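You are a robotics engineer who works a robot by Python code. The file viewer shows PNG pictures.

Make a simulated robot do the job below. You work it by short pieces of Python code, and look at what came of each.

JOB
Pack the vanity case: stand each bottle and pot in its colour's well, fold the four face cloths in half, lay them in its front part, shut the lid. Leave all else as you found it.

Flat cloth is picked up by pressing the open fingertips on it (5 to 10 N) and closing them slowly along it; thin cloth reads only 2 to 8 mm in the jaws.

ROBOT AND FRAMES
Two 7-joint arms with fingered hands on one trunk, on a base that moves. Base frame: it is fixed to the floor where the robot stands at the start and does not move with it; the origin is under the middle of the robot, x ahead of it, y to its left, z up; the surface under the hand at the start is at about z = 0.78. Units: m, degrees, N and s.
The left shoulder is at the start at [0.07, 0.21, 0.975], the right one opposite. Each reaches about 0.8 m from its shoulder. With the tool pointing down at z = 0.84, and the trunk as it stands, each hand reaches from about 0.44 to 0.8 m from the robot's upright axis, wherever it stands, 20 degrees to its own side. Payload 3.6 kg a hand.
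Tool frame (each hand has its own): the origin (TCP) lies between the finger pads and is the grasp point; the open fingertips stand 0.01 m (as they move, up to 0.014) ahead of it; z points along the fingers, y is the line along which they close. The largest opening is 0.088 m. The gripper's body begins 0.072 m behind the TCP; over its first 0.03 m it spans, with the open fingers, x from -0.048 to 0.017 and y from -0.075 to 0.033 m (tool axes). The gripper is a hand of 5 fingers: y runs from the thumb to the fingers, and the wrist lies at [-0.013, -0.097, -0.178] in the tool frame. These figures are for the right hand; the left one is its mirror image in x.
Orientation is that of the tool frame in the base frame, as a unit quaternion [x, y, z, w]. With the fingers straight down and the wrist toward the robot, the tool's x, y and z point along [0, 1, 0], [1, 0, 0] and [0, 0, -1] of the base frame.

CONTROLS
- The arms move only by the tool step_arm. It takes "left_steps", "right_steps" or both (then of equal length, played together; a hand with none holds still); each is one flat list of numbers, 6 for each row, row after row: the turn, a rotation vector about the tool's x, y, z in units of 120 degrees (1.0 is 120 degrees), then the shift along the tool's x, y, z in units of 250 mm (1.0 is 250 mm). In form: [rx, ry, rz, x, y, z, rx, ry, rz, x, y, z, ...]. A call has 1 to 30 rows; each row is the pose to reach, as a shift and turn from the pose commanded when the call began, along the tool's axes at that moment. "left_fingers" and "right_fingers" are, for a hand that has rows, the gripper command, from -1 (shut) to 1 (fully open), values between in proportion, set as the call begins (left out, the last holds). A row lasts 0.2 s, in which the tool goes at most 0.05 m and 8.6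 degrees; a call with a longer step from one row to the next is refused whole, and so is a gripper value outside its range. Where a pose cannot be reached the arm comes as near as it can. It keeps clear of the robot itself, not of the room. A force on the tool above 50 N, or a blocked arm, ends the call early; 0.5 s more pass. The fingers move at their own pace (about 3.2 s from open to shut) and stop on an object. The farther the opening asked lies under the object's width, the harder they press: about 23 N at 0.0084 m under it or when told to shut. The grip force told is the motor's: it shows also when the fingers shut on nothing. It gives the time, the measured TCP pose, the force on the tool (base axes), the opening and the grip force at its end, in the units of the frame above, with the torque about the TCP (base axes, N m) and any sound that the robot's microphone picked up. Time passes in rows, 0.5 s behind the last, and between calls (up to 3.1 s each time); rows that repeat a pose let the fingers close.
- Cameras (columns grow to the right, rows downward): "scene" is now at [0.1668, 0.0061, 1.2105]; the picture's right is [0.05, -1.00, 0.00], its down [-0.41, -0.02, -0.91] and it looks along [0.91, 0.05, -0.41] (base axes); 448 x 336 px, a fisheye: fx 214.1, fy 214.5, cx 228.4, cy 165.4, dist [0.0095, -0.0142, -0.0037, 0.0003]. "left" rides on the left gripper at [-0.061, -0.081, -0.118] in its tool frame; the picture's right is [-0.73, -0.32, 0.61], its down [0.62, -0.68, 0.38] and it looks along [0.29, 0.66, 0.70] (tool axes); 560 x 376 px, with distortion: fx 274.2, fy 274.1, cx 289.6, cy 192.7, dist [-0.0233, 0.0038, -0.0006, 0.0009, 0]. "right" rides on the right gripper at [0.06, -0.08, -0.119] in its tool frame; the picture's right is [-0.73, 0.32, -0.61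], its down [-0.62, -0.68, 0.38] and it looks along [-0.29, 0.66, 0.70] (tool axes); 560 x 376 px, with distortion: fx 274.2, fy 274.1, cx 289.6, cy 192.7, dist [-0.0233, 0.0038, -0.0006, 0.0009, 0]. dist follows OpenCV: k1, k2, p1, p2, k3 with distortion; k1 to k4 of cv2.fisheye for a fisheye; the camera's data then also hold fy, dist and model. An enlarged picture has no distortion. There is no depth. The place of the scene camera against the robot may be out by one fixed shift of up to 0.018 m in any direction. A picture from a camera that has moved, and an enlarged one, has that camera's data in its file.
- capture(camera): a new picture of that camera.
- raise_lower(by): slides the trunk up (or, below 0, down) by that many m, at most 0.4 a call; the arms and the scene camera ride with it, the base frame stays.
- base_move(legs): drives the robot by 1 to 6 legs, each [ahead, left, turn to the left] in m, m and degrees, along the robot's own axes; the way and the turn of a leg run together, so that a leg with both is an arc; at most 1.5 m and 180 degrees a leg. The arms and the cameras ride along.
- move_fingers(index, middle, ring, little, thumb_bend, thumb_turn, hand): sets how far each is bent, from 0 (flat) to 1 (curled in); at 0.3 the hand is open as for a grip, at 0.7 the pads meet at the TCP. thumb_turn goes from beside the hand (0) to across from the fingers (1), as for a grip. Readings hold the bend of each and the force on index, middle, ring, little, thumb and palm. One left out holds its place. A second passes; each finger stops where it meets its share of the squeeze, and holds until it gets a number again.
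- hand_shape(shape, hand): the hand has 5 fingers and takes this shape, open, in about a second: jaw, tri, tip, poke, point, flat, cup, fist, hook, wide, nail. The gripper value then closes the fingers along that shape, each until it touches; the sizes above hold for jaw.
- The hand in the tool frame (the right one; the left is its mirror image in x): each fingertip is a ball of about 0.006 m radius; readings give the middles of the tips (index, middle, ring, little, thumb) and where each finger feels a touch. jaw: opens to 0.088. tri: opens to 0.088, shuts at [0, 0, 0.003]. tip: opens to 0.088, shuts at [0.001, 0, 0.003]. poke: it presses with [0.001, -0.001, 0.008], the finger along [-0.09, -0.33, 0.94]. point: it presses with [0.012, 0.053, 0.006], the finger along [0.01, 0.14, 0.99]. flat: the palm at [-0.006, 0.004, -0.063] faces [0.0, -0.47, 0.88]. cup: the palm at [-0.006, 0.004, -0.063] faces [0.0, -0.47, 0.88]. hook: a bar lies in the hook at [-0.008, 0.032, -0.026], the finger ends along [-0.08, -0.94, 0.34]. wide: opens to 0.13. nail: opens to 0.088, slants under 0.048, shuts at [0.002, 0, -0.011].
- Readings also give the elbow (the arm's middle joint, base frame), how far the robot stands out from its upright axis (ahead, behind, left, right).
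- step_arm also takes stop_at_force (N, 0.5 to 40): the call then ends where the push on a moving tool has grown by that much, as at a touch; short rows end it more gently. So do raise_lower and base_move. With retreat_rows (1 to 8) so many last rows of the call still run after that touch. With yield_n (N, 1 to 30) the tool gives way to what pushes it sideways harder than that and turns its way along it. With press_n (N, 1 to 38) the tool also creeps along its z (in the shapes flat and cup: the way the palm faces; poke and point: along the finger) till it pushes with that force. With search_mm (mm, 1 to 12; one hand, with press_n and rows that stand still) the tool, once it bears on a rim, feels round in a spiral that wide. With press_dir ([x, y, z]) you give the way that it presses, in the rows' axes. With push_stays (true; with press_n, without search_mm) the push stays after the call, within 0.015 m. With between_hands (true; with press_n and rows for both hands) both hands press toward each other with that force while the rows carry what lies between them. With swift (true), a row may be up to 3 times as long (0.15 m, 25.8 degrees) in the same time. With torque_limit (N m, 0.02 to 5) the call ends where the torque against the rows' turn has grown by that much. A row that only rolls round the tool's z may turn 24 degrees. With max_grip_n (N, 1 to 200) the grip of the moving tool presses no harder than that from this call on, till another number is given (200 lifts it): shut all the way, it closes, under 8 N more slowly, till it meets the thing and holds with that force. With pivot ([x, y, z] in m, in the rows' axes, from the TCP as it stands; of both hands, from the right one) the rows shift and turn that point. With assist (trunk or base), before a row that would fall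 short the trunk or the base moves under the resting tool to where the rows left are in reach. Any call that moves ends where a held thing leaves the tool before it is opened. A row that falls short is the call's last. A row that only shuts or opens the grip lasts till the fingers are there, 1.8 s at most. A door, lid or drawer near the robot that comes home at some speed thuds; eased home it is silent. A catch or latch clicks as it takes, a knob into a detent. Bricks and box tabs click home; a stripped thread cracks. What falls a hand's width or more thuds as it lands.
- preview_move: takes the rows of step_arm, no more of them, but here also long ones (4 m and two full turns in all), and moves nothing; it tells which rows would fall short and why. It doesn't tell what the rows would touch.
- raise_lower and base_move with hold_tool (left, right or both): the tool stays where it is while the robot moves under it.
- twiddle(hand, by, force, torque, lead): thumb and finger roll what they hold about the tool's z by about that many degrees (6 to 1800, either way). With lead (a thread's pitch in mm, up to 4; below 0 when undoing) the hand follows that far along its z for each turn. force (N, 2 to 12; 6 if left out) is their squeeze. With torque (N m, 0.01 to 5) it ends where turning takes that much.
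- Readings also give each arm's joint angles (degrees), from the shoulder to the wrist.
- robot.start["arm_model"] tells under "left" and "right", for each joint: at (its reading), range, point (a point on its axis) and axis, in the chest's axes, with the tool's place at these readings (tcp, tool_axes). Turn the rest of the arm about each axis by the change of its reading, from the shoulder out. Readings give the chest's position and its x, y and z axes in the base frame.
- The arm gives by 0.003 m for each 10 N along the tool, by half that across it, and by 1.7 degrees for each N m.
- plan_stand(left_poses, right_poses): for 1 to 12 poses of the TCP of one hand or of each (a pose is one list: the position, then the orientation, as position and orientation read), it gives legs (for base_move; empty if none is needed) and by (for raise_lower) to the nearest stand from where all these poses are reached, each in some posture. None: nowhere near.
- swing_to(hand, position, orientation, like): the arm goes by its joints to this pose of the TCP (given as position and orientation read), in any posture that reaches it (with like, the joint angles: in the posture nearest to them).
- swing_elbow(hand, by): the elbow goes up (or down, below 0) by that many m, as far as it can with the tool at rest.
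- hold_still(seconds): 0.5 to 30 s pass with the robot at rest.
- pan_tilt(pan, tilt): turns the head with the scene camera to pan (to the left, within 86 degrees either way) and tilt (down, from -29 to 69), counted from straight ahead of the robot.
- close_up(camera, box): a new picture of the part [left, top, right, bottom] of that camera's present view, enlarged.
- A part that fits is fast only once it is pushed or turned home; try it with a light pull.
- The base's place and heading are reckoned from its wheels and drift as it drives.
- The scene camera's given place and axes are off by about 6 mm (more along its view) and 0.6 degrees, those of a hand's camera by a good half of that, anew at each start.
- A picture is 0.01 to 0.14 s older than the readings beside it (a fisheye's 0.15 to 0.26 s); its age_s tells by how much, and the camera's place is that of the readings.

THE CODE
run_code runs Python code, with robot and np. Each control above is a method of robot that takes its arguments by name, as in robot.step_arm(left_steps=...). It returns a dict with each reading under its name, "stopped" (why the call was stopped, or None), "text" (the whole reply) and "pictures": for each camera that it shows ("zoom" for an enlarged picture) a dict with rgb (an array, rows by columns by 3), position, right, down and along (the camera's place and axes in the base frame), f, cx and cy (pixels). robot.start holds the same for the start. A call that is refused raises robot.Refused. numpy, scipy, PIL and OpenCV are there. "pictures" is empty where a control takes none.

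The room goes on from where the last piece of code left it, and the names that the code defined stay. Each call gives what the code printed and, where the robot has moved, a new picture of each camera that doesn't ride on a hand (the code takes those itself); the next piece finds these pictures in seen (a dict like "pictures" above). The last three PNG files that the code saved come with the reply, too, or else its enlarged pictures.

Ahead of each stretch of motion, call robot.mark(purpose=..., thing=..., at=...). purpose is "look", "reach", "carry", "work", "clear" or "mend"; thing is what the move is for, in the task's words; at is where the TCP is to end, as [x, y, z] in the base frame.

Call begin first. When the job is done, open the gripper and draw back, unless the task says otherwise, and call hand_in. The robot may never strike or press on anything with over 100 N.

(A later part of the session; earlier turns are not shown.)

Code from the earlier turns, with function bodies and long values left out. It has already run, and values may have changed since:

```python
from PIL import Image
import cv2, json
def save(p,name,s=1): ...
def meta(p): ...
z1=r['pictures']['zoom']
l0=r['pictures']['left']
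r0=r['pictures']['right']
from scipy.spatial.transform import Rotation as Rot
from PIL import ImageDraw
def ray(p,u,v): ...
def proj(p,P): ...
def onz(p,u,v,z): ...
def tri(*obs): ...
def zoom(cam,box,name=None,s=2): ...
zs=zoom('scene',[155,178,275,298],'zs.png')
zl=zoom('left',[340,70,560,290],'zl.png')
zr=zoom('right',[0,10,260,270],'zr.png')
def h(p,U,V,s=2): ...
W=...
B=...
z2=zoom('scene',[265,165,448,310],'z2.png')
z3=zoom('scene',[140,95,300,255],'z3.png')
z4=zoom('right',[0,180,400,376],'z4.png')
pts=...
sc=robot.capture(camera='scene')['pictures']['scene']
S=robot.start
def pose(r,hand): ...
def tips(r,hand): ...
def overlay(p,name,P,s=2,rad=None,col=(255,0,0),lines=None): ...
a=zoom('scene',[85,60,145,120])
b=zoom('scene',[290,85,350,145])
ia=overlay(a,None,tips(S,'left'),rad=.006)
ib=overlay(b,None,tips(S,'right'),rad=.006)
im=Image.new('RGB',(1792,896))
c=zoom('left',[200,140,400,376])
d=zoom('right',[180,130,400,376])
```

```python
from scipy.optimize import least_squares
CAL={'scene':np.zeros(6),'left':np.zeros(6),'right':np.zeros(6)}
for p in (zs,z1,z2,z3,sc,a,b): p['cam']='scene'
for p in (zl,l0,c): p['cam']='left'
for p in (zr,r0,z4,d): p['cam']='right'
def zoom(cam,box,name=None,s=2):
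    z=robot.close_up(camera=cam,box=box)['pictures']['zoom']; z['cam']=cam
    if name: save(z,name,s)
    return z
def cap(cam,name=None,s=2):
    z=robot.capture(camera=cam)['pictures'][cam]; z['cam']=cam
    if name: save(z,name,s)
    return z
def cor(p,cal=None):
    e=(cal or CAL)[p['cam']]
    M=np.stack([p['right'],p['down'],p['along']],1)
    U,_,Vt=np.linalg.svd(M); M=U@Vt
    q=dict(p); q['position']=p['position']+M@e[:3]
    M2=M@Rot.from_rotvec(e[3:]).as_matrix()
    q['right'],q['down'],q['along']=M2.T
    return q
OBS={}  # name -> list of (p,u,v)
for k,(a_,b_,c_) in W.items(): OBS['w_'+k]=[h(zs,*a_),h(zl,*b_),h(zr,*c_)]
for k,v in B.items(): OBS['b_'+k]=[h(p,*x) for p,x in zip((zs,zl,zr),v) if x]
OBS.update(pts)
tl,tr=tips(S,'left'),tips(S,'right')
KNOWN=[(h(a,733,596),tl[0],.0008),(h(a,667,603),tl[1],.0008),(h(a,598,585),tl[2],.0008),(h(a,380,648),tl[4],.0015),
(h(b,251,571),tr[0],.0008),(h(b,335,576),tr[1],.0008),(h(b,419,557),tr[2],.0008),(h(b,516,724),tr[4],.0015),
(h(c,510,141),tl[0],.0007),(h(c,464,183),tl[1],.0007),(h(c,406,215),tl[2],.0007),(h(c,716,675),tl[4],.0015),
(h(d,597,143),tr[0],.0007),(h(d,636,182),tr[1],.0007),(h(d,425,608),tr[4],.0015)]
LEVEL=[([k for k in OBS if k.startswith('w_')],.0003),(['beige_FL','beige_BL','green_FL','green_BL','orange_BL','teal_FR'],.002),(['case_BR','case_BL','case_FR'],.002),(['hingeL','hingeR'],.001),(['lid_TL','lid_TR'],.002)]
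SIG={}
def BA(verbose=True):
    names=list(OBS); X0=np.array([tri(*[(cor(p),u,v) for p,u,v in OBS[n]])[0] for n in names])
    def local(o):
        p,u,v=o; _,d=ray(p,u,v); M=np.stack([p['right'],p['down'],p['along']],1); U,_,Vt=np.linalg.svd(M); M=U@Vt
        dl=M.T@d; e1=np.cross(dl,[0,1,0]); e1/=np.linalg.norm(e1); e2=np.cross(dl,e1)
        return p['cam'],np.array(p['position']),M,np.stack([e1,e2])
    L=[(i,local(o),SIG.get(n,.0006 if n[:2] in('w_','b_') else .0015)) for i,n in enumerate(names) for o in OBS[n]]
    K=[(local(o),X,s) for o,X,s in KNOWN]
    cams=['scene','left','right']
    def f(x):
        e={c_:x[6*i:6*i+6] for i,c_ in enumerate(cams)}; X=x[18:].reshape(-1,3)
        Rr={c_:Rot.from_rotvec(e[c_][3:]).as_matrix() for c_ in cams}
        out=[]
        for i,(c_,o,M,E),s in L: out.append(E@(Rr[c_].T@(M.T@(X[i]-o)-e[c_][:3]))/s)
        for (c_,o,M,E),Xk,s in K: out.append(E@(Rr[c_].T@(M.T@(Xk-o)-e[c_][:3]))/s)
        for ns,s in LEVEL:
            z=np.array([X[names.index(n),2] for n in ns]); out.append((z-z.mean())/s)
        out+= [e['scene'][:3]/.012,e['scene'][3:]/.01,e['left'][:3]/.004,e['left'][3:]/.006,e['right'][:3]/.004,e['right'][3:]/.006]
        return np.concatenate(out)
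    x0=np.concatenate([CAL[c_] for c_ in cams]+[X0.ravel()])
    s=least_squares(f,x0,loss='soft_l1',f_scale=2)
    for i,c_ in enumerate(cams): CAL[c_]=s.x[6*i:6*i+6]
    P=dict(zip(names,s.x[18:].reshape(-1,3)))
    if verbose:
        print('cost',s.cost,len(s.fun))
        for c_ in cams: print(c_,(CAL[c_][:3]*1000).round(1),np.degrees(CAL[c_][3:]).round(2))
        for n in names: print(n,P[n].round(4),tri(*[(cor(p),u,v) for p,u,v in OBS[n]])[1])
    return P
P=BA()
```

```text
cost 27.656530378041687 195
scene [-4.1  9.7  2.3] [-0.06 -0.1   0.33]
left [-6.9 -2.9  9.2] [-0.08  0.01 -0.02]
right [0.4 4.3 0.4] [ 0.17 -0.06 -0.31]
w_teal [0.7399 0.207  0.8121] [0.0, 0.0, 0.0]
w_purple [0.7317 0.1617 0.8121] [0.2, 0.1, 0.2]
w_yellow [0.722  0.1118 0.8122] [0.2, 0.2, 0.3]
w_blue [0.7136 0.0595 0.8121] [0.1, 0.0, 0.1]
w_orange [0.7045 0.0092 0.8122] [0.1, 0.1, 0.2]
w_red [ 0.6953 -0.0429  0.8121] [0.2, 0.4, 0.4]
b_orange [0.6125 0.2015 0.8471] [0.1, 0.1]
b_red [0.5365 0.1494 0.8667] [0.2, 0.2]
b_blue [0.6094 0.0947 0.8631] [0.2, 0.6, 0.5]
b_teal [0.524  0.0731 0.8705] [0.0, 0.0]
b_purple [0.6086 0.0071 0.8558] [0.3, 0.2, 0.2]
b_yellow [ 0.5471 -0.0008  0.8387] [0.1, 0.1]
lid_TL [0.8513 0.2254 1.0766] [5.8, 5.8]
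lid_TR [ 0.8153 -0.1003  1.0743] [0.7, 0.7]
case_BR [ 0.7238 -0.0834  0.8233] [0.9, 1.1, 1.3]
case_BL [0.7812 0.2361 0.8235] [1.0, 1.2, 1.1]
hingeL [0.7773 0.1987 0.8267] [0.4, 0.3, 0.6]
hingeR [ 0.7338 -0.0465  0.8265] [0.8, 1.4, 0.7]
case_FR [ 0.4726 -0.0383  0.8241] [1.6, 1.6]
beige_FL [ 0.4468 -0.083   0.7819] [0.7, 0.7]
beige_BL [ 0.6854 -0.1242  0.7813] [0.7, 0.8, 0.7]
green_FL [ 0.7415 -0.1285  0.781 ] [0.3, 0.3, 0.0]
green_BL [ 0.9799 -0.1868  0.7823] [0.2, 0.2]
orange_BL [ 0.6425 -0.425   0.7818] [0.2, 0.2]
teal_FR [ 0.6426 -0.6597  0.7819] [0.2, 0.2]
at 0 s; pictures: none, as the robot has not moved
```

```python
def circ(c,r,z=None,n=48):
    t=np.linspace(0,2*np.pi,n); return np.stack([c[0]+r*np.cos(t),c[1]+r*np.sin(t),np.full(n,c[2] if z is None else z)],1)
za=zoom('scene',[155,190,225,260]); zb=zoom('scene',[200,192,270,262])
dims={'orange':(.0205,.0205,.018),'red':(.0165,.0105,.02),'blue':(.0135,.009,.02),'teal':(.018,.012,.02),'purple':(.0105,.008,.018),'yellow':(.0235,.0235,.016)}
wr={'teal':.0195,'purple':.012,'yellow':.025,'blue':.015,'orange':.022,'red':.018}
def model():
    L=[]
    for k,(rb,rc,hc) in dims.items():
        c_=P['b_'+k]; L+= [circ(c_,rc),circ(c_,rc,c_[2]-hc),circ(c_,rb,c_[2]-hc-.006),circ(c_,rb,.785)]
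        L.append(circ(P['w_'+k],wr[k]))
    return L
overlay(cor(za),'a.png',None,s=3,lines=model(),col=(0,255,0)); overlay(cor(zb),'b.png',None,s=3,lines=model(),col=(0,255,0))
overlay(cor(zl),'c.png',None,s=3,lines=model(),col=(0,255,0))
```

```text
at 0 s; pictures: a.png, b.png, c.png
```

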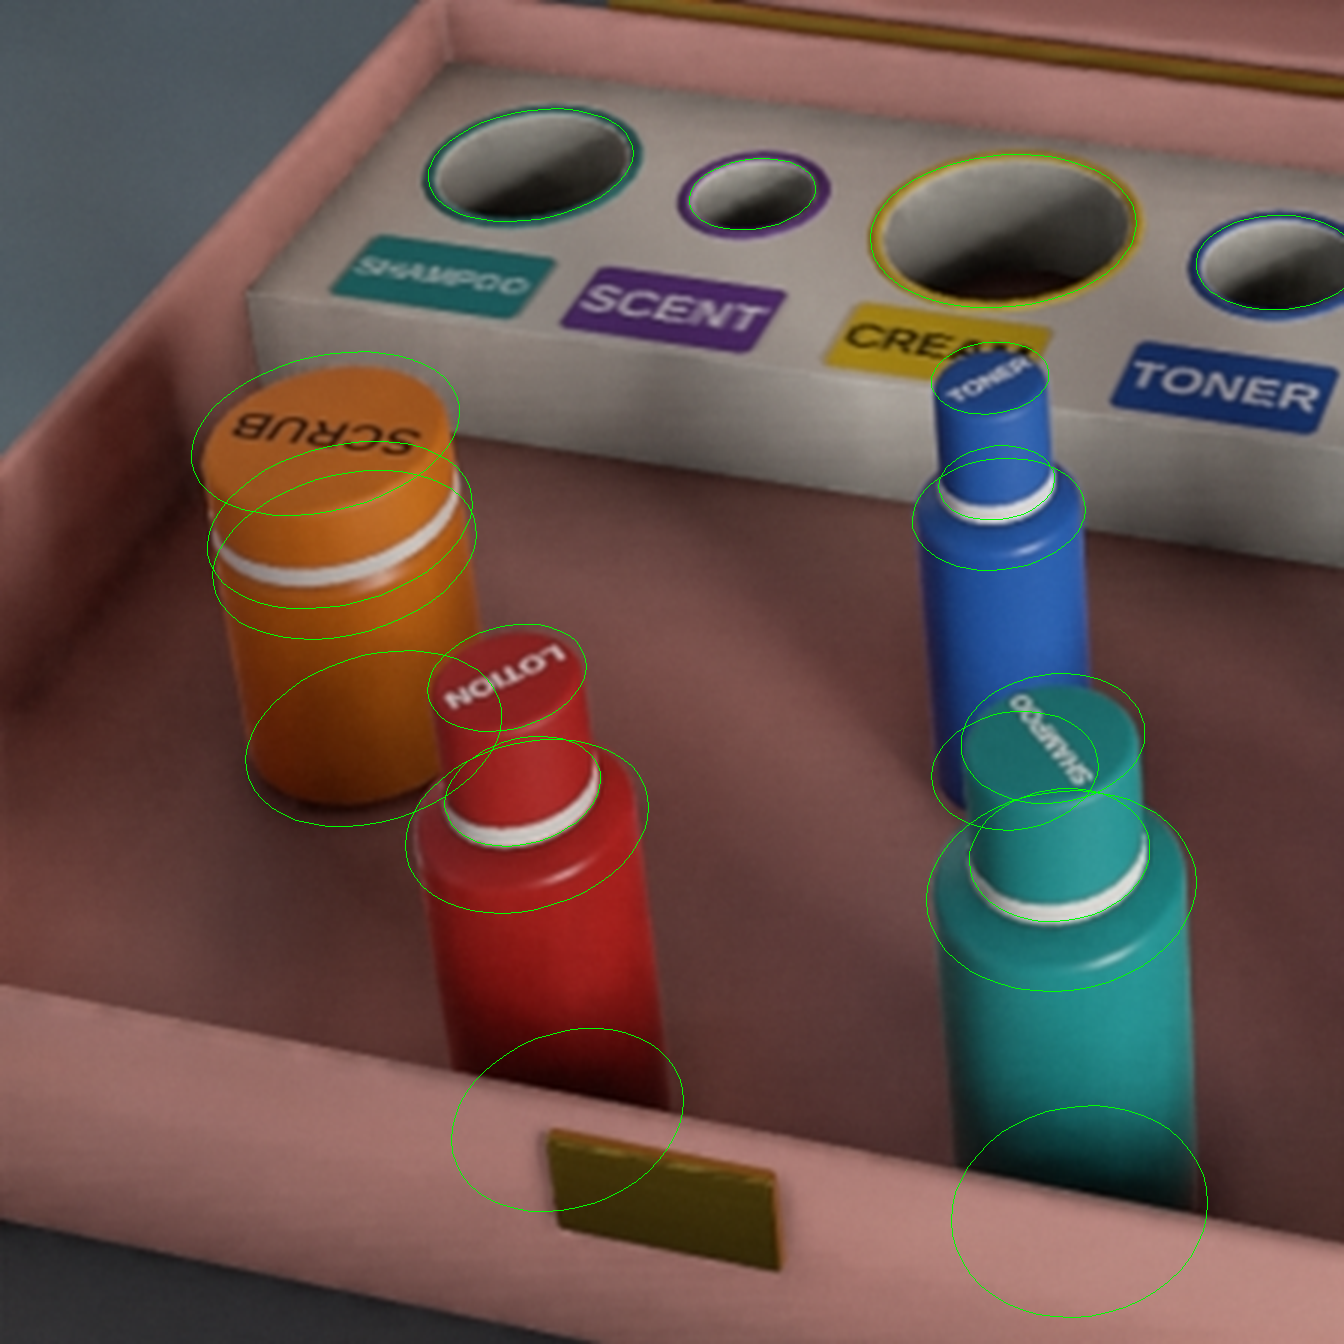

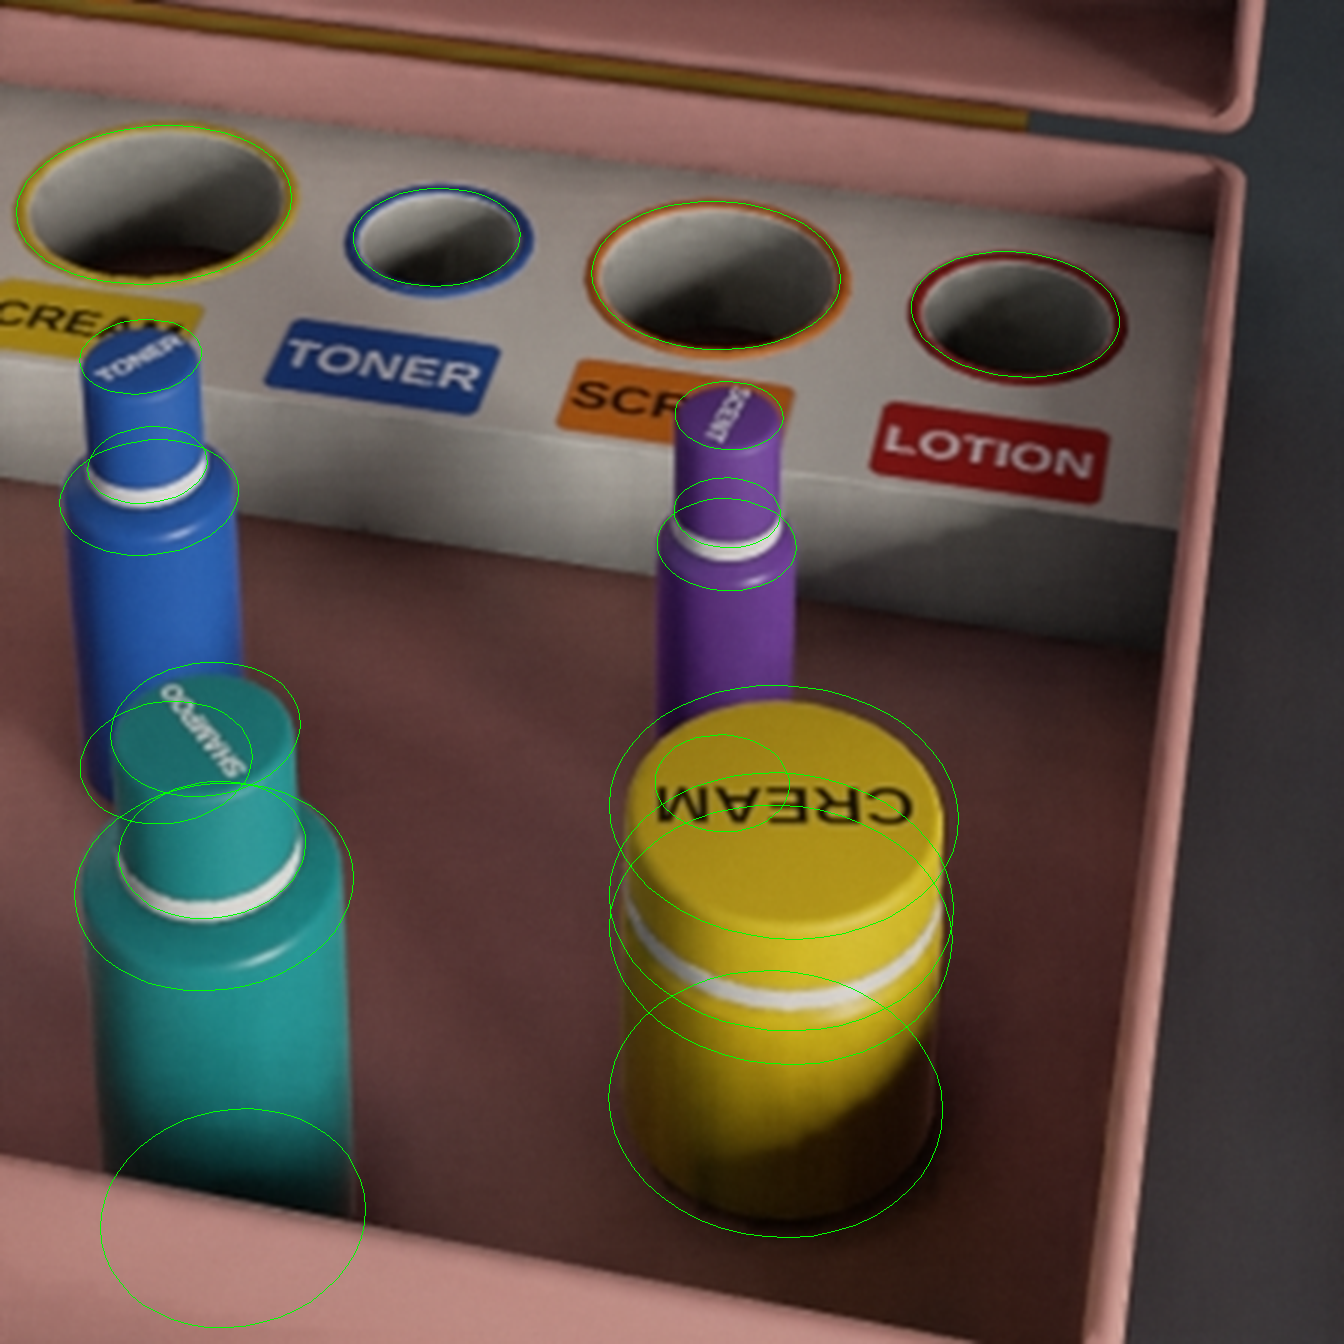

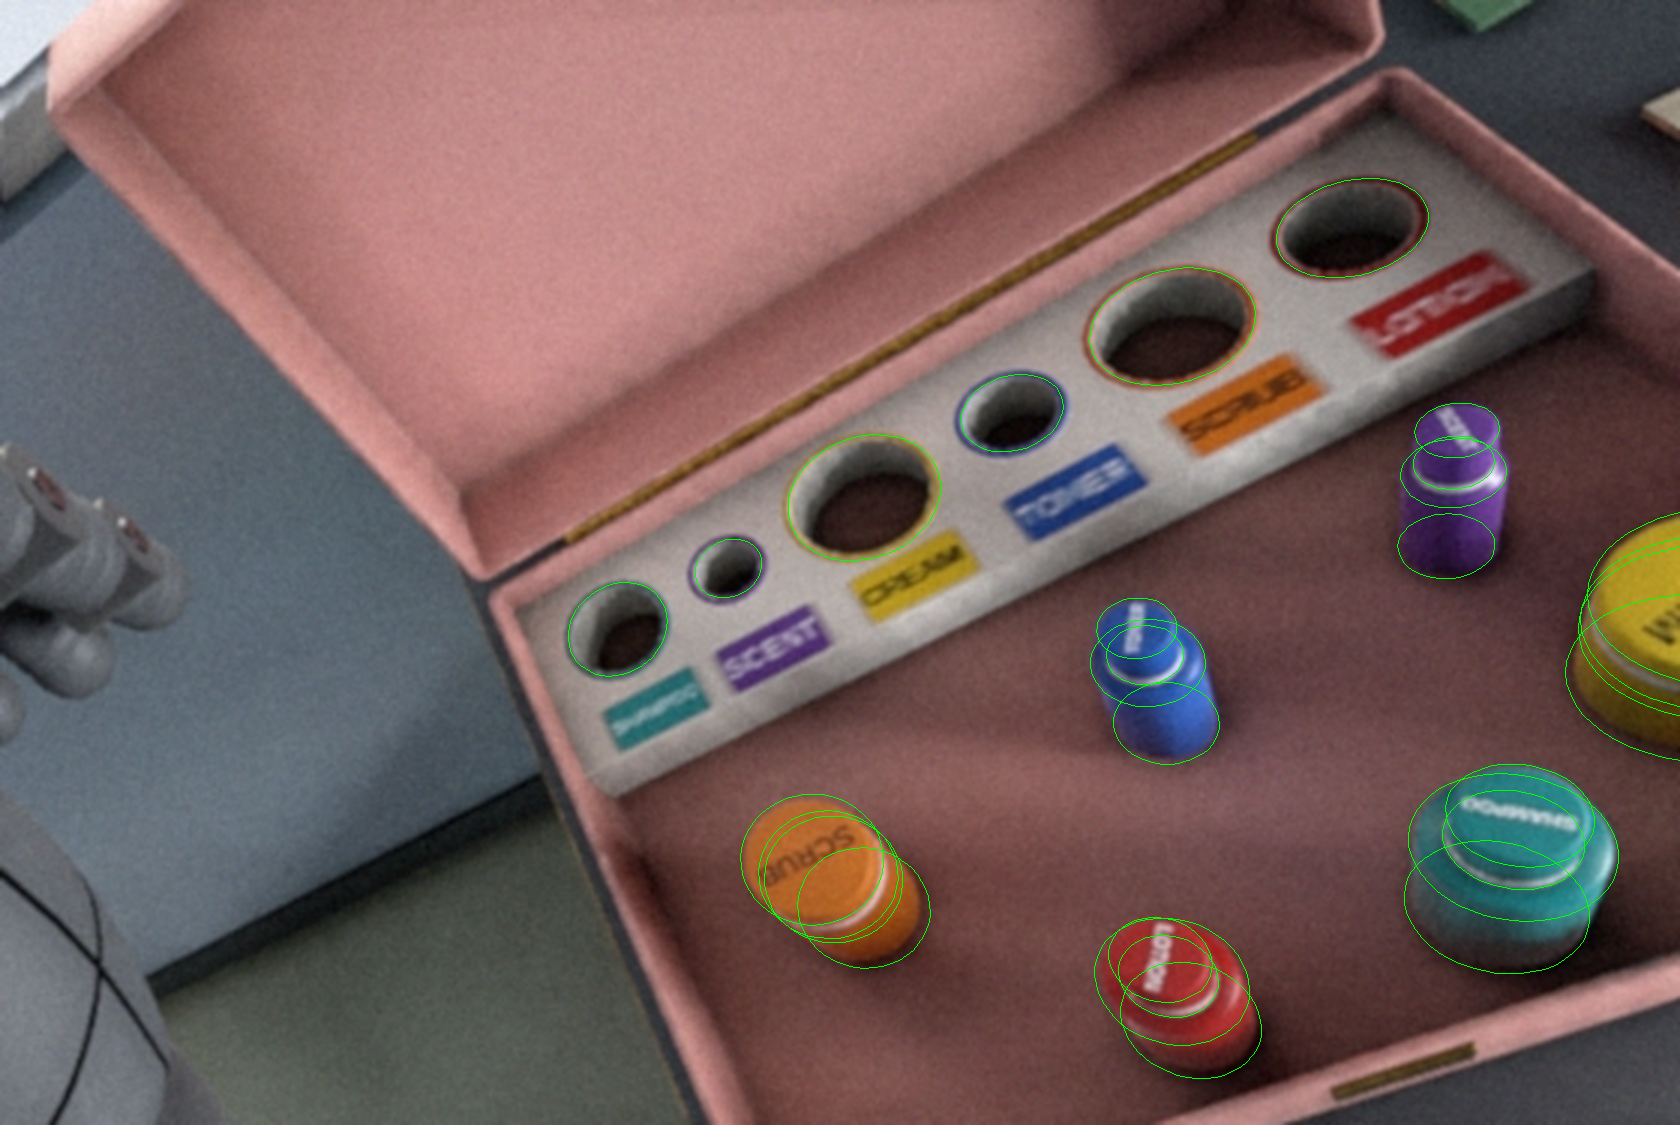

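```python
q1=zoom('scene',[100,200,360,336],'a.png')
q2=zoom('scene',[290,230,448,336],'b.png')
q3=zoom('scene',[60,220,230,336],'c.png')
for q in (q1,q2,q3): print(meta(q))
```

```text
{'position': array([0.1668, 0.0061, 1.2105]), 'right': array([ 0.0506, -0.9987,  0.0002]), 'down': array([-0.4139, -0.0211, -0.9101]), 'along': array([ 0.9089,  0.046 , -0.4144]), 'f': 232.1, 'cx': 219.7, 'cy': 57.3, 'age_s': 0.192, 'cam': 'scene'}
{'position': array([0.1668, 0.0061, 1.2105]), 'right': array([ 0.0506, -0.9987,  0.0002]), 'down': array([-0.4139, -0.0211, -0.9101]), 'along': array([ 0.9089,  0.046 , -0.4144]), 'f': 243.6, 'cx': -74.5, 'cy': -74.5, 'age_s': 0.192, 'cam': 'scene'}
{'position': array([0.1668, 0.0061, 1.2105]), 'right': array([ 0.0506, -0.9987,  0.0002]), 'down': array([-0.4139, -0.0211, -0.9101]), 'along': array([ 0.9089,  0.046 , -0.4144]), 'f': 208.0, 'cx': 445.8, 'cy': 1.9, 'age_s': 0.192, 'cam': 'scene'}
at 0 s; pictures: a.png, b.png, c.png
```

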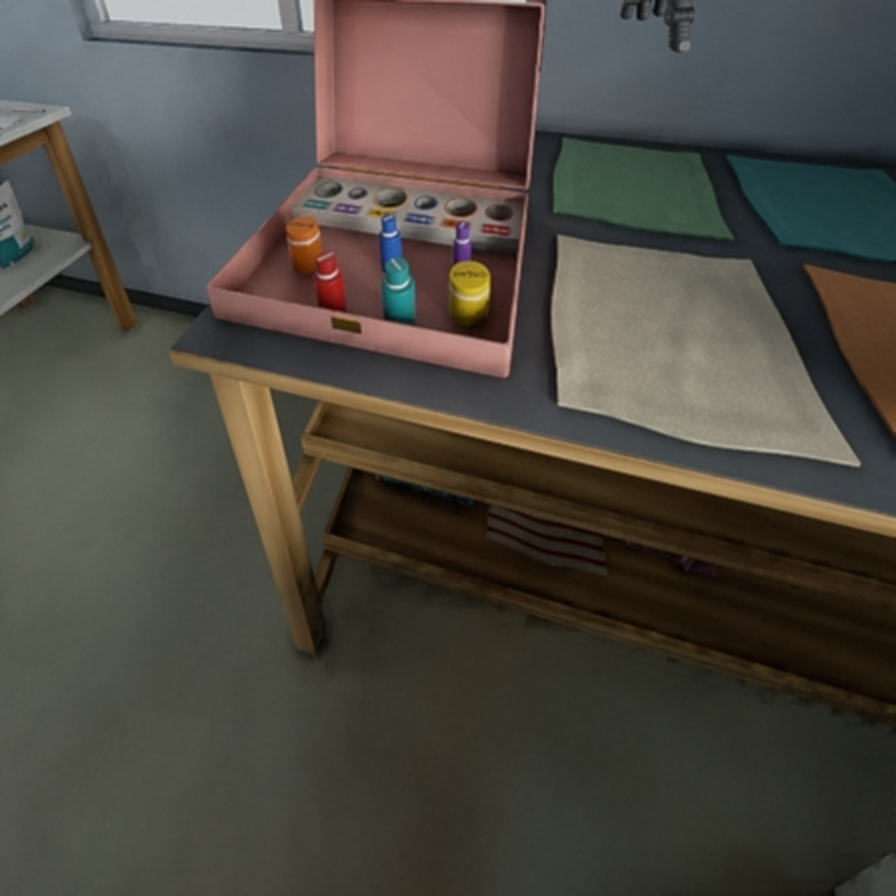

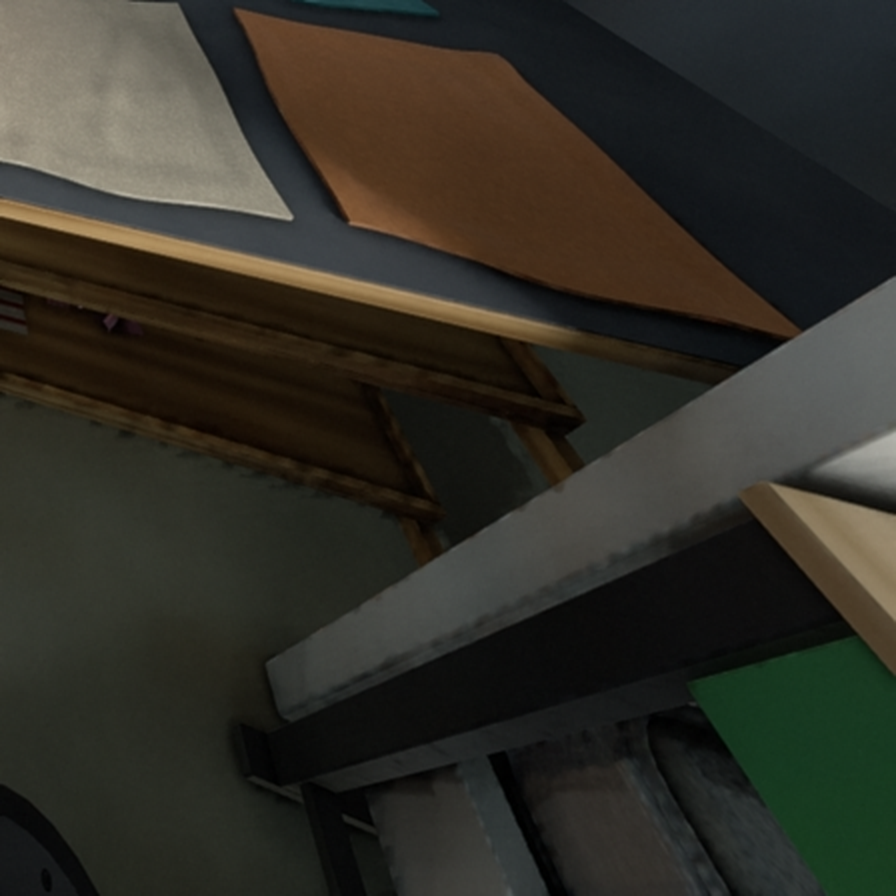

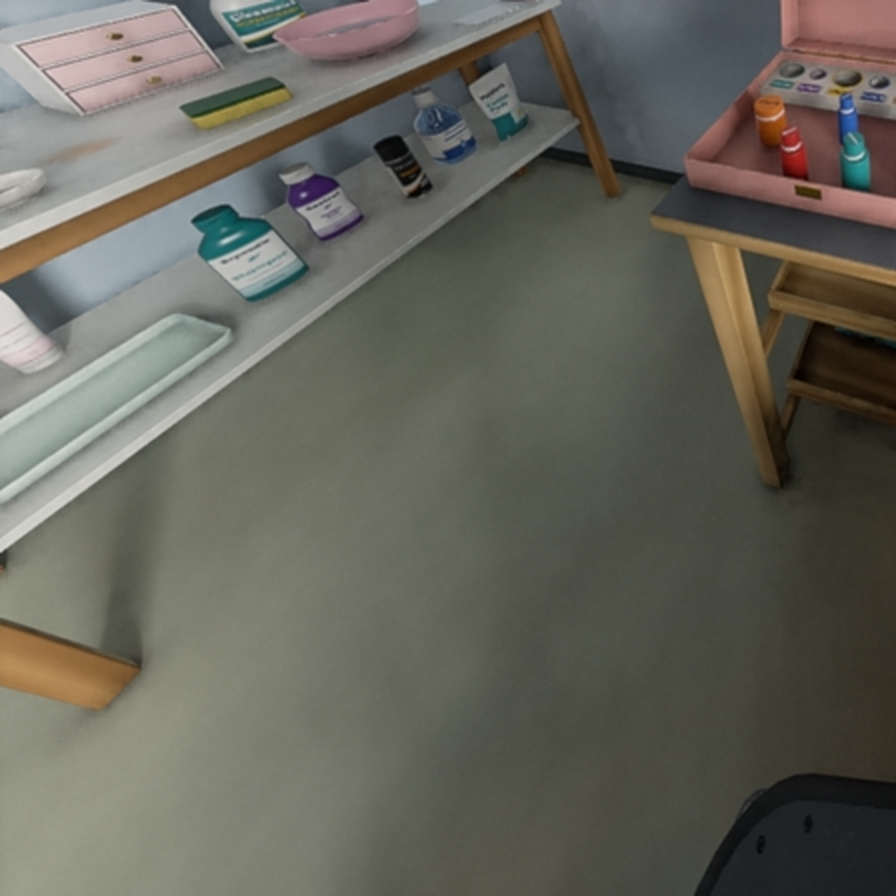

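```python
def oz(p,U,V,z,s=2): return onz(*h(cor(p),U,V,s),z)
wd=P['w_teal']-P['w_red']; ang=np.arctan2(-wd[0],wd[1]); print(np.degrees(ang))
U_=np.array([np.cos(ang),np.sin(ang),0]); V_=np.array([-np.sin(ang),np.cos(ang),0]); Z_=np.array([0,0,1.])
def uv(X): X=np.array(X); return np.array([X@U_,X@V_,X[2]]).round(4)
def xyz(u,v,z): return u*U_+v*V_+z*Z_
print('post',[ (oz(q2,*c_,0).round(3),uv(oz(q2,*c_,0))) for c_ in [(267,660),(285,720),(236,725),(245,775),(300,800)]])
print('leg',oz(q1,312,655,0),uv(oz(q1,312,655,0)))
for z in (0.05,.1,.15): print('lowshelf',z,uv(oz(q1,325,545,z)),uv(oz(q2,440,515,z)))
for z in (0.1,.2,.3): print('base',z,oz(q3,790,776,z),oz(q3,890,778,z),oz(q3,700,890,z),oz(z2,10,785,z),oz(z2,130,797,z),oz(z2,210,890,z))
print('table edge',uv(oz(q1,172,350,.78)),uv(oz(q1,890,508,.78)),uv(oz(z2,600,405,.78)),uv(oz(z2,492,54,.78)),uv(oz(z2,90,17,.78)))
for nm,cs in {'beige':[(108,261),(107,111),(281,131),(380,317)],'green':[(104,89),(112,22),(234,35),(266,113)],'teal':[(306,116),(260,38),(399,50),(505,141)],'orange':[(427,319),(329,136),(555,176),(815,417)]}.items():
    print(nm,[uv(oz(z2,*c_,0.782))[:2].round(3).tolist() for c_ in cs])
for k in P: print(k,uv(P[k]))
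q4=zoom('scene',[380,200,448,336],'a.png')
q5=zoom('scene',[330,280,448,336],'b.png')
```

```text
-10.132393797874876
post [(array([ 0.328, -0.506,  0.   ]), array([ 0.4117, -0.4406,  0.    ])), (array([ 0.29 , -0.501,  0.   ]), array([ 0.3734, -0.4418,  0.    ])), (array([ 0.284, -0.44 ,  0.   ]), array([ 0.3568, -0.3829,  0.    ])), (array([ 0.255, -0.431,  0.   ]), array([ 0.3272, -0.3797,  0.    ])), (array([ 0.245, -0.484,  0.   ]), array([ 0.3261, -0.4334,  0.    ]))]
leg [0.5007 0.2589 0.    ] [0.4473 0.3429 0.    ]
lowshelf 0.05 [0.5764 0.3744 0.05  ] [ 0.5792 -0.7165  0.05  ]
lowshelf 0.1 [0.5583 0.3598 0.1   ] [ 0.561  -0.6836  0.1   ]
lowshelf 0.15 [0.5403 0.3452 0.15  ] [ 0.5428 -0.6508  0.15  ]
base 0.1 [0.2307 0.1485 0.1   ] [0.2358 0.0226 0.1   ] [0.1654 0.2331 0.1   ] [0.232  0.0092 0.1   ] [ 0.2323 -0.138   0.1   ] [ 0.1877 -0.2163  0.1   ]
base 0.2 [0.2247 0.1359 0.2   ] [0.2293 0.0215 0.2   ] [0.1653 0.2128 0.2   ] [0.2259 0.0093 0.2   ] [ 0.2262 -0.1245  0.2   ] [ 0.1856 -0.1957  0.2   ]
base 0.3 [0.2187 0.1233 0.3   ] [0.2229 0.0203 0.3   ] [0.1653 0.1926 0.3   ] [0.2197 0.0094 0.3   ] [ 0.22   -0.1111  0.3   ] [ 0.1835 -0.1751  0.3   ]
table edge [0.426  0.3884 0.78  ] [ 0.4289 -0.2483  0.78  ] [ 0.4237 -0.3732  0.78  ] [ 1.0221 -0.7059  0.78  ] [1.0184 0.0359 0.78  ]
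beige [[0.455, -0.002], [0.694, -0.001], [0.704, -0.244], [0.456, -0.242]]
green [[0.75, 0.004], [1.0, -0.012], [0.994, -0.254], [0.742, -0.236]]
teal [[0.748, -0.292], [0.992, -0.301], [0.998, -0.543], [0.749, -0.537]]
orange [[0.464, -0.282], [0.707, -0.306], [0.689, -0.546], [0.449, -0.521]]
w_teal [0.6919 0.3339 0.8121]
w_purple [0.6918 0.2879 0.8121]
w_yellow [0.6911 0.2371 0.8122]
w_blue [0.692  0.1841 0.8121]
w_orange [0.6919 0.133  0.8122]
w_red [0.6919 0.0801 0.8121]
b_orange [0.5675 0.3062 0.8471]
b_red [0.5018 0.2414 0.8667]
b_blue [0.5833 0.2004 0.8631]
b_teal [0.503  0.1642 0.8705]
b_purple [0.5979 0.1141 0.8558]
b_yellow [0.5387 0.0955 0.8387]
lid_TL [0.7984 0.3717 1.0766]
lid_TR [0.8203 0.0447 1.0743]
case_BR [0.7272 0.0452 0.8233]
case_BL [0.7275 0.3698 0.8235]
hingeL [0.7302 0.3324 0.8267]
hingeR [0.7305 0.0833 0.8265]
case_FR [0.472  0.0455 0.8241]
beige_FL [ 0.4544 -0.0031  0.7819]
beige_BL [ 0.6966 -0.0017  0.7813]
green_FL [0.7526 0.004  0.781 ]
green_BL [ 0.9975 -0.0115  0.7823]
orange_BL [ 0.7072 -0.3054  0.7818]
teal_FR [ 0.7486 -0.5364  0.7819]
at 0 s; pictures: a.png, b.png
```

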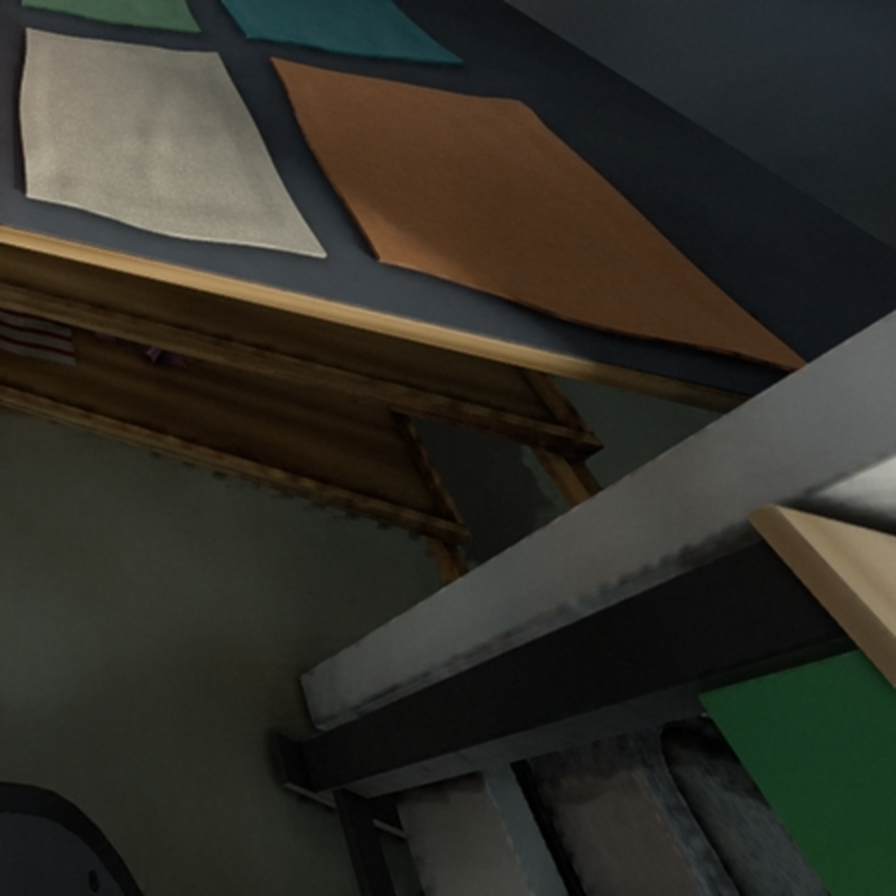

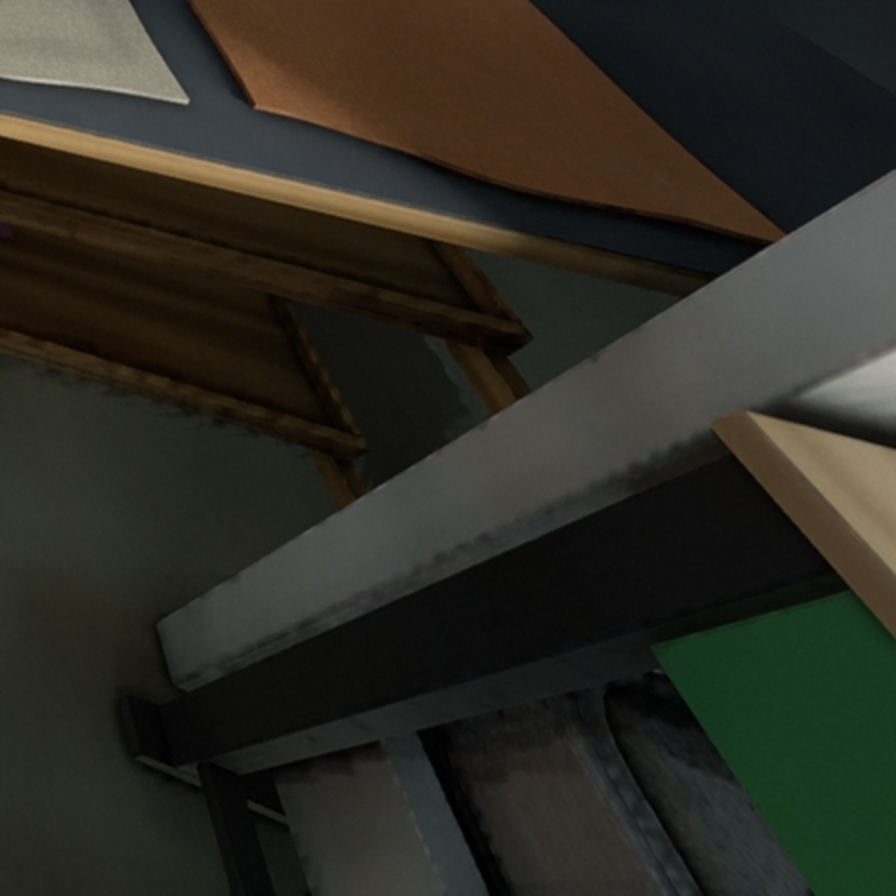

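```python
from scipy.spatial.transform import Slerp
from scipy.interpolate import CubicSpline, PchipInterpolator
R0=Rot.from_matrix(np.array([[0,1,0],[1,0,0],[0,0,-1.]]).T)
ANG=np.degrees(ang)
def RD(yaw=0,pitch=0,roll=0):
    # fingers down, tool y heading = yaw (base frame); pitch>0 points the fingers forward
    return Rot.from_euler('z',yaw,degrees=True)*Rot.from_euler('y',-pitch,degrees=True)*Rot.from_euler('x',roll,degrees=True)*R0
last=dict(S)
CMD={hd:pose(S,hd) for hd in ('left','right')}
def rows_of(hand,poses):
    p0,Q0=CMD[hand]; out=[]
    for p,Q in poses:
        out+=list(np.degrees((Q0.inv()*Q).as_rotvec())/120)+list(Q0.inv().apply(np.array(p)-p0)/.25)
    return [float(x) for x in out]
def dense(start,wps,blend=.02):
    ps=[np.array(start[0],float)]+[np.array(w[0],float) for w in wps]; Qs=[start[1]]+[w[1] for w in wps]
    seg=[max(np.linalg.norm(ps[i+1]-ps[i]),np.degrees((Qs[i].inv()*Qs[i+1]).magnitude())/8*.045,1e-4) for i in range(len(wps))]
    t=np.r_[0,np.cumsum(seg)]; n=max(int(t[-1]/.0005),8); s=np.linspace(0,t[-1],n)
    X=np.stack([np.interp(s,t,[p[k] for p in ps]) for k in range(3)],1)
    Q=Slerp(t,Rot.concatenate(Qs))(s)
    w=int(blend/(s[1]-s[0])); w=min(w,n-2)
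    if w>1 and len(wps)>1:
        Xp=np.vstack([2*X[0]-X[w:0:-1],X,2*X[-1]-X[-2:-w-2:-1]]); k=np.hanning(2*w+1); k/=k.sum()
        X=np.stack([np.convolve(Xp[:,j],k,'valid') for j in range(3)],1)
    return X,Q
def plan(start,wps,v=.04,n=None,blend=.02,ease=True,w=7.):
    X,Q=dense(start,wps,blend)
    ds=np.maximum(np.linalg.norm(np.diff(X,axis=0),axis=1)/v,np.degrees((Q[:-1].inv()*Q[1:]).magnitude())/w)+1e-9
    c_=np.r_[0,np.cumsum(ds)]; L=c_[-1]
    if n is None: n=max(int(np.ceil(L+(1.3 if ease else 0))),2 if ease else 1)
    sp=np.ones(n)
    if ease and n>=3: sp[0]=.5; sp[-1]=.35
    if ease and n>=5: sp[-2]=.8
    f=np.cumsum(sp)/sp.sum()*L
    idx=np.interp(f,c_,np.arange(len(X)))
    return [(np.array([np.interp(i,np.arange(len(X)),X[:,k]) for k in range(3)]),Q[int(round(i))]) for i in idx]
def show(r,hands=('left','right')):
    print('t',r.get('t'),'stopped',r['stopped'])
    for hd in hands:
        p,Q=pose(r,hd); e=(RD().inv()*Q); 
        print(' ',hd,p,'uv',uv(p),'err mm',((p-CMD[hd][0])*1000).round(1),'deg',round(np.degrees((CMD[hd][1].inv()*Q).magnitude()),1),'F',r[hd+'_wrist_force'],'open',r[hd+'_opening'],'grip',r[hd+'_grip_force'],'ff',r[hd+'_finger forces'])
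    for k in r:
        if 'sound' in k or 'heard' in k: print(k,r[k])
def run(left=None,right=None,lf=None,rf=None,quiet=False,**kw):
    global last
    args={}
    n=max(len(left or []),len(right or []))
    if left: left=left+[left[-1]]*(n-len(left)); args['left_steps']=rows_of('left',left)
    if right: right=right+[right[-1]]*(n-len(right)); args['right_steps']=rows_of('right',right)
    if lf is not None: args['left_fingers']=float(lf)
    if rf is not None: args['right_fingers']=float(rf)
    r=robot.step_arm(**args,**kw); last=r
    for hd,ps in (('left',left),('right',right)):
        if ps: CMD[hd]=(np.array(ps[-1][0]),ps[-1][1])
    if not quiet: show(r,[hd for hd,ps in (('left',left),('right',right)) if ps])
    if r['stopped'] or 'press_n' in kw or 'yield_n' in kw:
        for hd,ps in (('left',left),('right',right)):
            if ps: CMD[hd]=pose(r,hd)
    return r
def prev(left=None,right=None):
    args={}
    if left: args['left_steps']=rows_of('left',left)
    if right: args['right_steps']=rows_of('right',right)
    r=robot.preview_move(**args); return r['text']
def gv(op): return float(np.clip(op/.044-1,-1,1))
GZ={k:P['b_'+k][2]-d_ for k,d_ in dict(orange=.005,yellow=.004,red=.008,teal=.008,blue=.008,purple=.008).items()}
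YAW=dict(purple=-10,blue=-15,orange=-15,yellow=-10,teal=-10,red=5)
for k in ('purple','blue','orange','yellow','teal','red'):
    hd='right' if k=='red' else 'left'; Q=RD(YAW[k]); b_=P['b_'+k]; w_=P['w_'+k]
    ps=[([b_[0],b_[1],.93],Q),([b_[0],b_[1],GZ[k]],Q),([b_[0],b_[1],GZ[k]+.045],Q),([w_[0],w_[1],GZ[k]+.045],Q),([w_[0],w_[1],GZ[k]],Q)]
    print(k,prev(**{hd:ps})[:600])
```

```text
purple left hand would fall short: row 1, 2, 3, 4, 5 (row 1: joint 2, 6 at its end (1 is at the shoulder); short by 0.166 m and 5.0 degrees; another posture of the arm reaches the last pose; with assist the robot looks for a place from which the rows are in reach)
left fingertips at the last pose, as now bent (base frame): [[0.778, 0.148, 0.847], [0.782, 0.161, 0.846], [0.784, 0.175, 0.849], [0.785, 0.188, 0.865], [0.682, 0.17, 0.848]]
blue left hand would fall short: row 1, 2, 3, 4, 5 (row 1: joint 1, 2 at its end (1 is at the shoulder); short by 0.011 m and 1.0 degrees; another posture of the arm reaches the last pose; with assist the robot looks for a place from which the rows are in reach)
left fingertips at the last pose, as now bent (base frame): [[0.759, 0.041, 0.854], [0.763, 0.054, 0.853], [0.767, 0.068, 0.856], [0.768, 0.081, 0.872], [0.665, 0.072, 0.855]]
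orange left hand would fall short: row 4, 5 (row 4: joint 1, 2 at its end (1 is at the shoulder); short by 0.141 m and 0.0 degrees; another posture of the arm reaches the last pose; with assist the robot looks for a place from which the rows are in reach)
left fingertips at the last pose, as now bent (base frame): [[0.75, -0.009, 0.841], [0.754, 0.004, 0.84], [0.758, 0.018, 0.843], [0.759, 0.031, 0.859], [0.655, 0.022, 0.842]]
yellow left hand would fall short: row 1, 2, 3, 4, 5 (row 1: joint 2, 6 at its end (1 is at the shoulder); short by 0.121 m and 4.0 degrees; another posture of the arm reaches the last pose; with assist the robot looks for a place from which the rows are in reach)
left fingertips at the last pose, as now bent (base frame): [[0.769, 0.098, 0.834], [0.772, 0.111, 0.833], [0.775, 0.125, 0.836], [0.775, 0.138, 0.852], [0.672, 0.12, 0.835]]
teal left hand would fall short: row 4, 5 (row 4: joint 1, 2 at its end (1 is at the shoulder); short by 0.096 m and 0.0 degrees; another posture of the arm reaches the last pose; with assist the robot looks for a place from which the rows are in reach)
left fingertips at the last pose, as now bent (base frame): [[0.787, 0.193, 0.862], [0.79, 0.206, 0.861], [0.793, 0.22, 0.864], [0.793, 0.233, 0.88], [0.69, 0.215, 0.863]]
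red every row is in reach
right fingertips at the last pose, as now bent (base frame): [[0.743, -0.034, 0.858], [0.745, -0.048, 0.857], [0.746, -0.062, 0.86], [0.745, -0.075, 0.875], [0.644, -0.047, 0.858]]
at 0 s; pictures: scene
```

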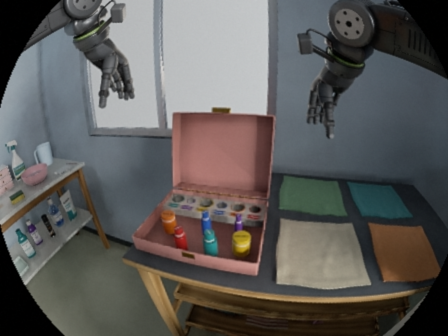

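```python
AM=S['arm_model']
def fk(hand,q):
    m=AM[hand]; R=np.eye(3); t=np.zeros(3); pts_=[]; ax=[]
    for i in range(7):
        a_=np.array(m['axis'][i]); a_=a_/np.linalg.norm(a_); p_=np.array(m['point'][i])
        pts_.append(R@p_+t); ax.append(R@a_)
        Ri=cv2.Rodrigues(a_*np.radians(q[i]-m['at'][i]))[0]
        t=R@(p_-Ri@p_)+t; R=R@Ri
    return R@np.array(m['tcp'])+t,R@np.array(m['tool_axes']).T,np.array(pts_),np.array(ax)
def tochest(p,Q,stand):
    x,y,hd,z=stand; Rz=Rot.from_euler('z',hd,degrees=True)
    return Rz.inv().apply(np.array(p)-[x,y,z]),(Rz.inv()*Q).as_matrix()
def ik(hand,p,Q,stand,q0,wn=.02,it=80):
    pc,Rc=tochest(p,Q,stand); rg=np.array(AM[hand]['range']); q=np.clip(np.array(q0,float),rg[:,0],rg[:,1]); mid=rg.mean(1); hw=(rg[:,1]-rg[:,0])/2
    for i in range(it):
        t,R,pp,ax=fk(hand,q); e=np.r_[pc-t,.25*cv2.Rodrigues(Rc@R.T)[0].ravel()]
        J=np.vstack([np.cross(ax,t-pp).T,.25*ax.T]); Ji=J.T@np.linalg.inv(J@J.T+1e-4*np.eye(6))
        g=-((q-mid)/hw)**5*wn*(5 if i<it-10 else 0)
        dq=Ji@e+(np.eye(7)-Ji@J)@g; dq*=min(1,.3/(abs(dq).max()+1e-9))
        q=np.clip(q+np.degrees(dq),rg[:,0],rg[:,1])
    t,R,pp,ax=fk(hand,q); err=np.linalg.norm(pc-t)+.25*np.linalg.norm(cv2.Rodrigues(Rc@R.T)[0])
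    x,y,hd,z=stand
    el=Rot.from_euler('z',hd,degrees=True).apply(pp[3])+[x,y,z]
    return q.round(0),round(err*1000,1),round(float(np.minimum(q-rg[:,0],rg[:,1]-q).min())),el.round(2)
# mirror check and seeds
rng=np.random.default_rng(0)
def allik(hand,p,Q,stand,n=25):
    rg=np.array(AM[hand]['range']); out=[]
    for i in range(n):
        s_=ik(hand,p,Q,stand,rng.uniform(rg[:,0],rg[:,1]),it=120)
        if s_[1]<1 and not any(abs(s_[0]-o[0]).max()<25 for o in out): out.append(s_)
    return out
for z in (.975,1.1,1.2):
  for hd,p_ in (('left',[.6086,.007,.85]),('right',[.5365,.149,.86])):
    print(z,hd)
    for s_ in allik(hd,p_,RD(-10 if hd=='left' else 5),(0.004,0,0,z)): print('   ',s_)
```

```text
0.975 left
    (array([ 110.,   18., -108.,   85., -103.,   60., -116.]), np.float64(0.0), 21, array([0.36, 0.28, 1.07]))
0.975 right
    (array([ 114.,   -7., -108.,   77.,   81.,  -68.,   83.]), np.float64(0.0), 13, array([ 0.35, -0.15,  1.09]))
    (array([ 116.,   -8., -111.,   77.,  -96.,   66.,  -96.]), np.float64(0.0), 15, array([ 0.34, -0.14,  1.1 ]))
1.1 left
    (array([  94.,   17., -110.,   84., -121.,   55., -108.]), np.float64(0.0), 26, array([0.37, 0.28, 1.11]))
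    (array([ 66.,  17., -69.,  84.,  37., -77.,  51.]), np.float64(0.0), 4, array([0.35, 0.27, 0.99]))
    (array([  87.,   19., -100.,   84.,   54.,  -61.,   68.]), np.float64(0.0), 20, array([0.37, 0.28, 1.08]))
1.1 right
    (array([  99.,   -9., -114.,   77., -114.,   64.,  -88.]), np.float64(0.0), 14, array([ 0.37, -0.14,  1.14]))
    (array([  94.,   -7., -107.,   77.,   60.,  -69.,   89.]), np.float64(0.0), 12, array([ 0.37, -0.15,  1.11]))
1.2 left
    (array([ 59.,  16., -75.,  76.,  31., -64.,  54.]), np.float64(0.0), 17, array([0.34, 0.27, 1.05]))
    (array([  81.,   15., -109.,   76., -133.,   50., -105.]), np.float64(0.0), 31, array([0.37, 0.26, 1.14]))
    (array([ 44.,   8., -50.,  76.,  16., -71.,  37.]), np.float64(0.0), 10, array([0.3 , 0.23, 0.99]))
1.2 right
    (array([  83.,  -10., -114.,   69., -129.,   62.,  -87.]), np.float64(0.0), 13, array([ 0.37, -0.13,  1.15]))
    (array([  75.,   -7., -102.,   69.,   41.,  -69.,   86.]), np.float64(0.0), 12, array([ 0.36, -0.14,  1.12]))
    (array([ 53.,  -9., -71.,  69.,  13., -80.,  65.]), np.float64(0.0), 1, array([ 0.31, -0.14,  1.03]))
at 0 s; pictures: none, as the robot has not moved
```

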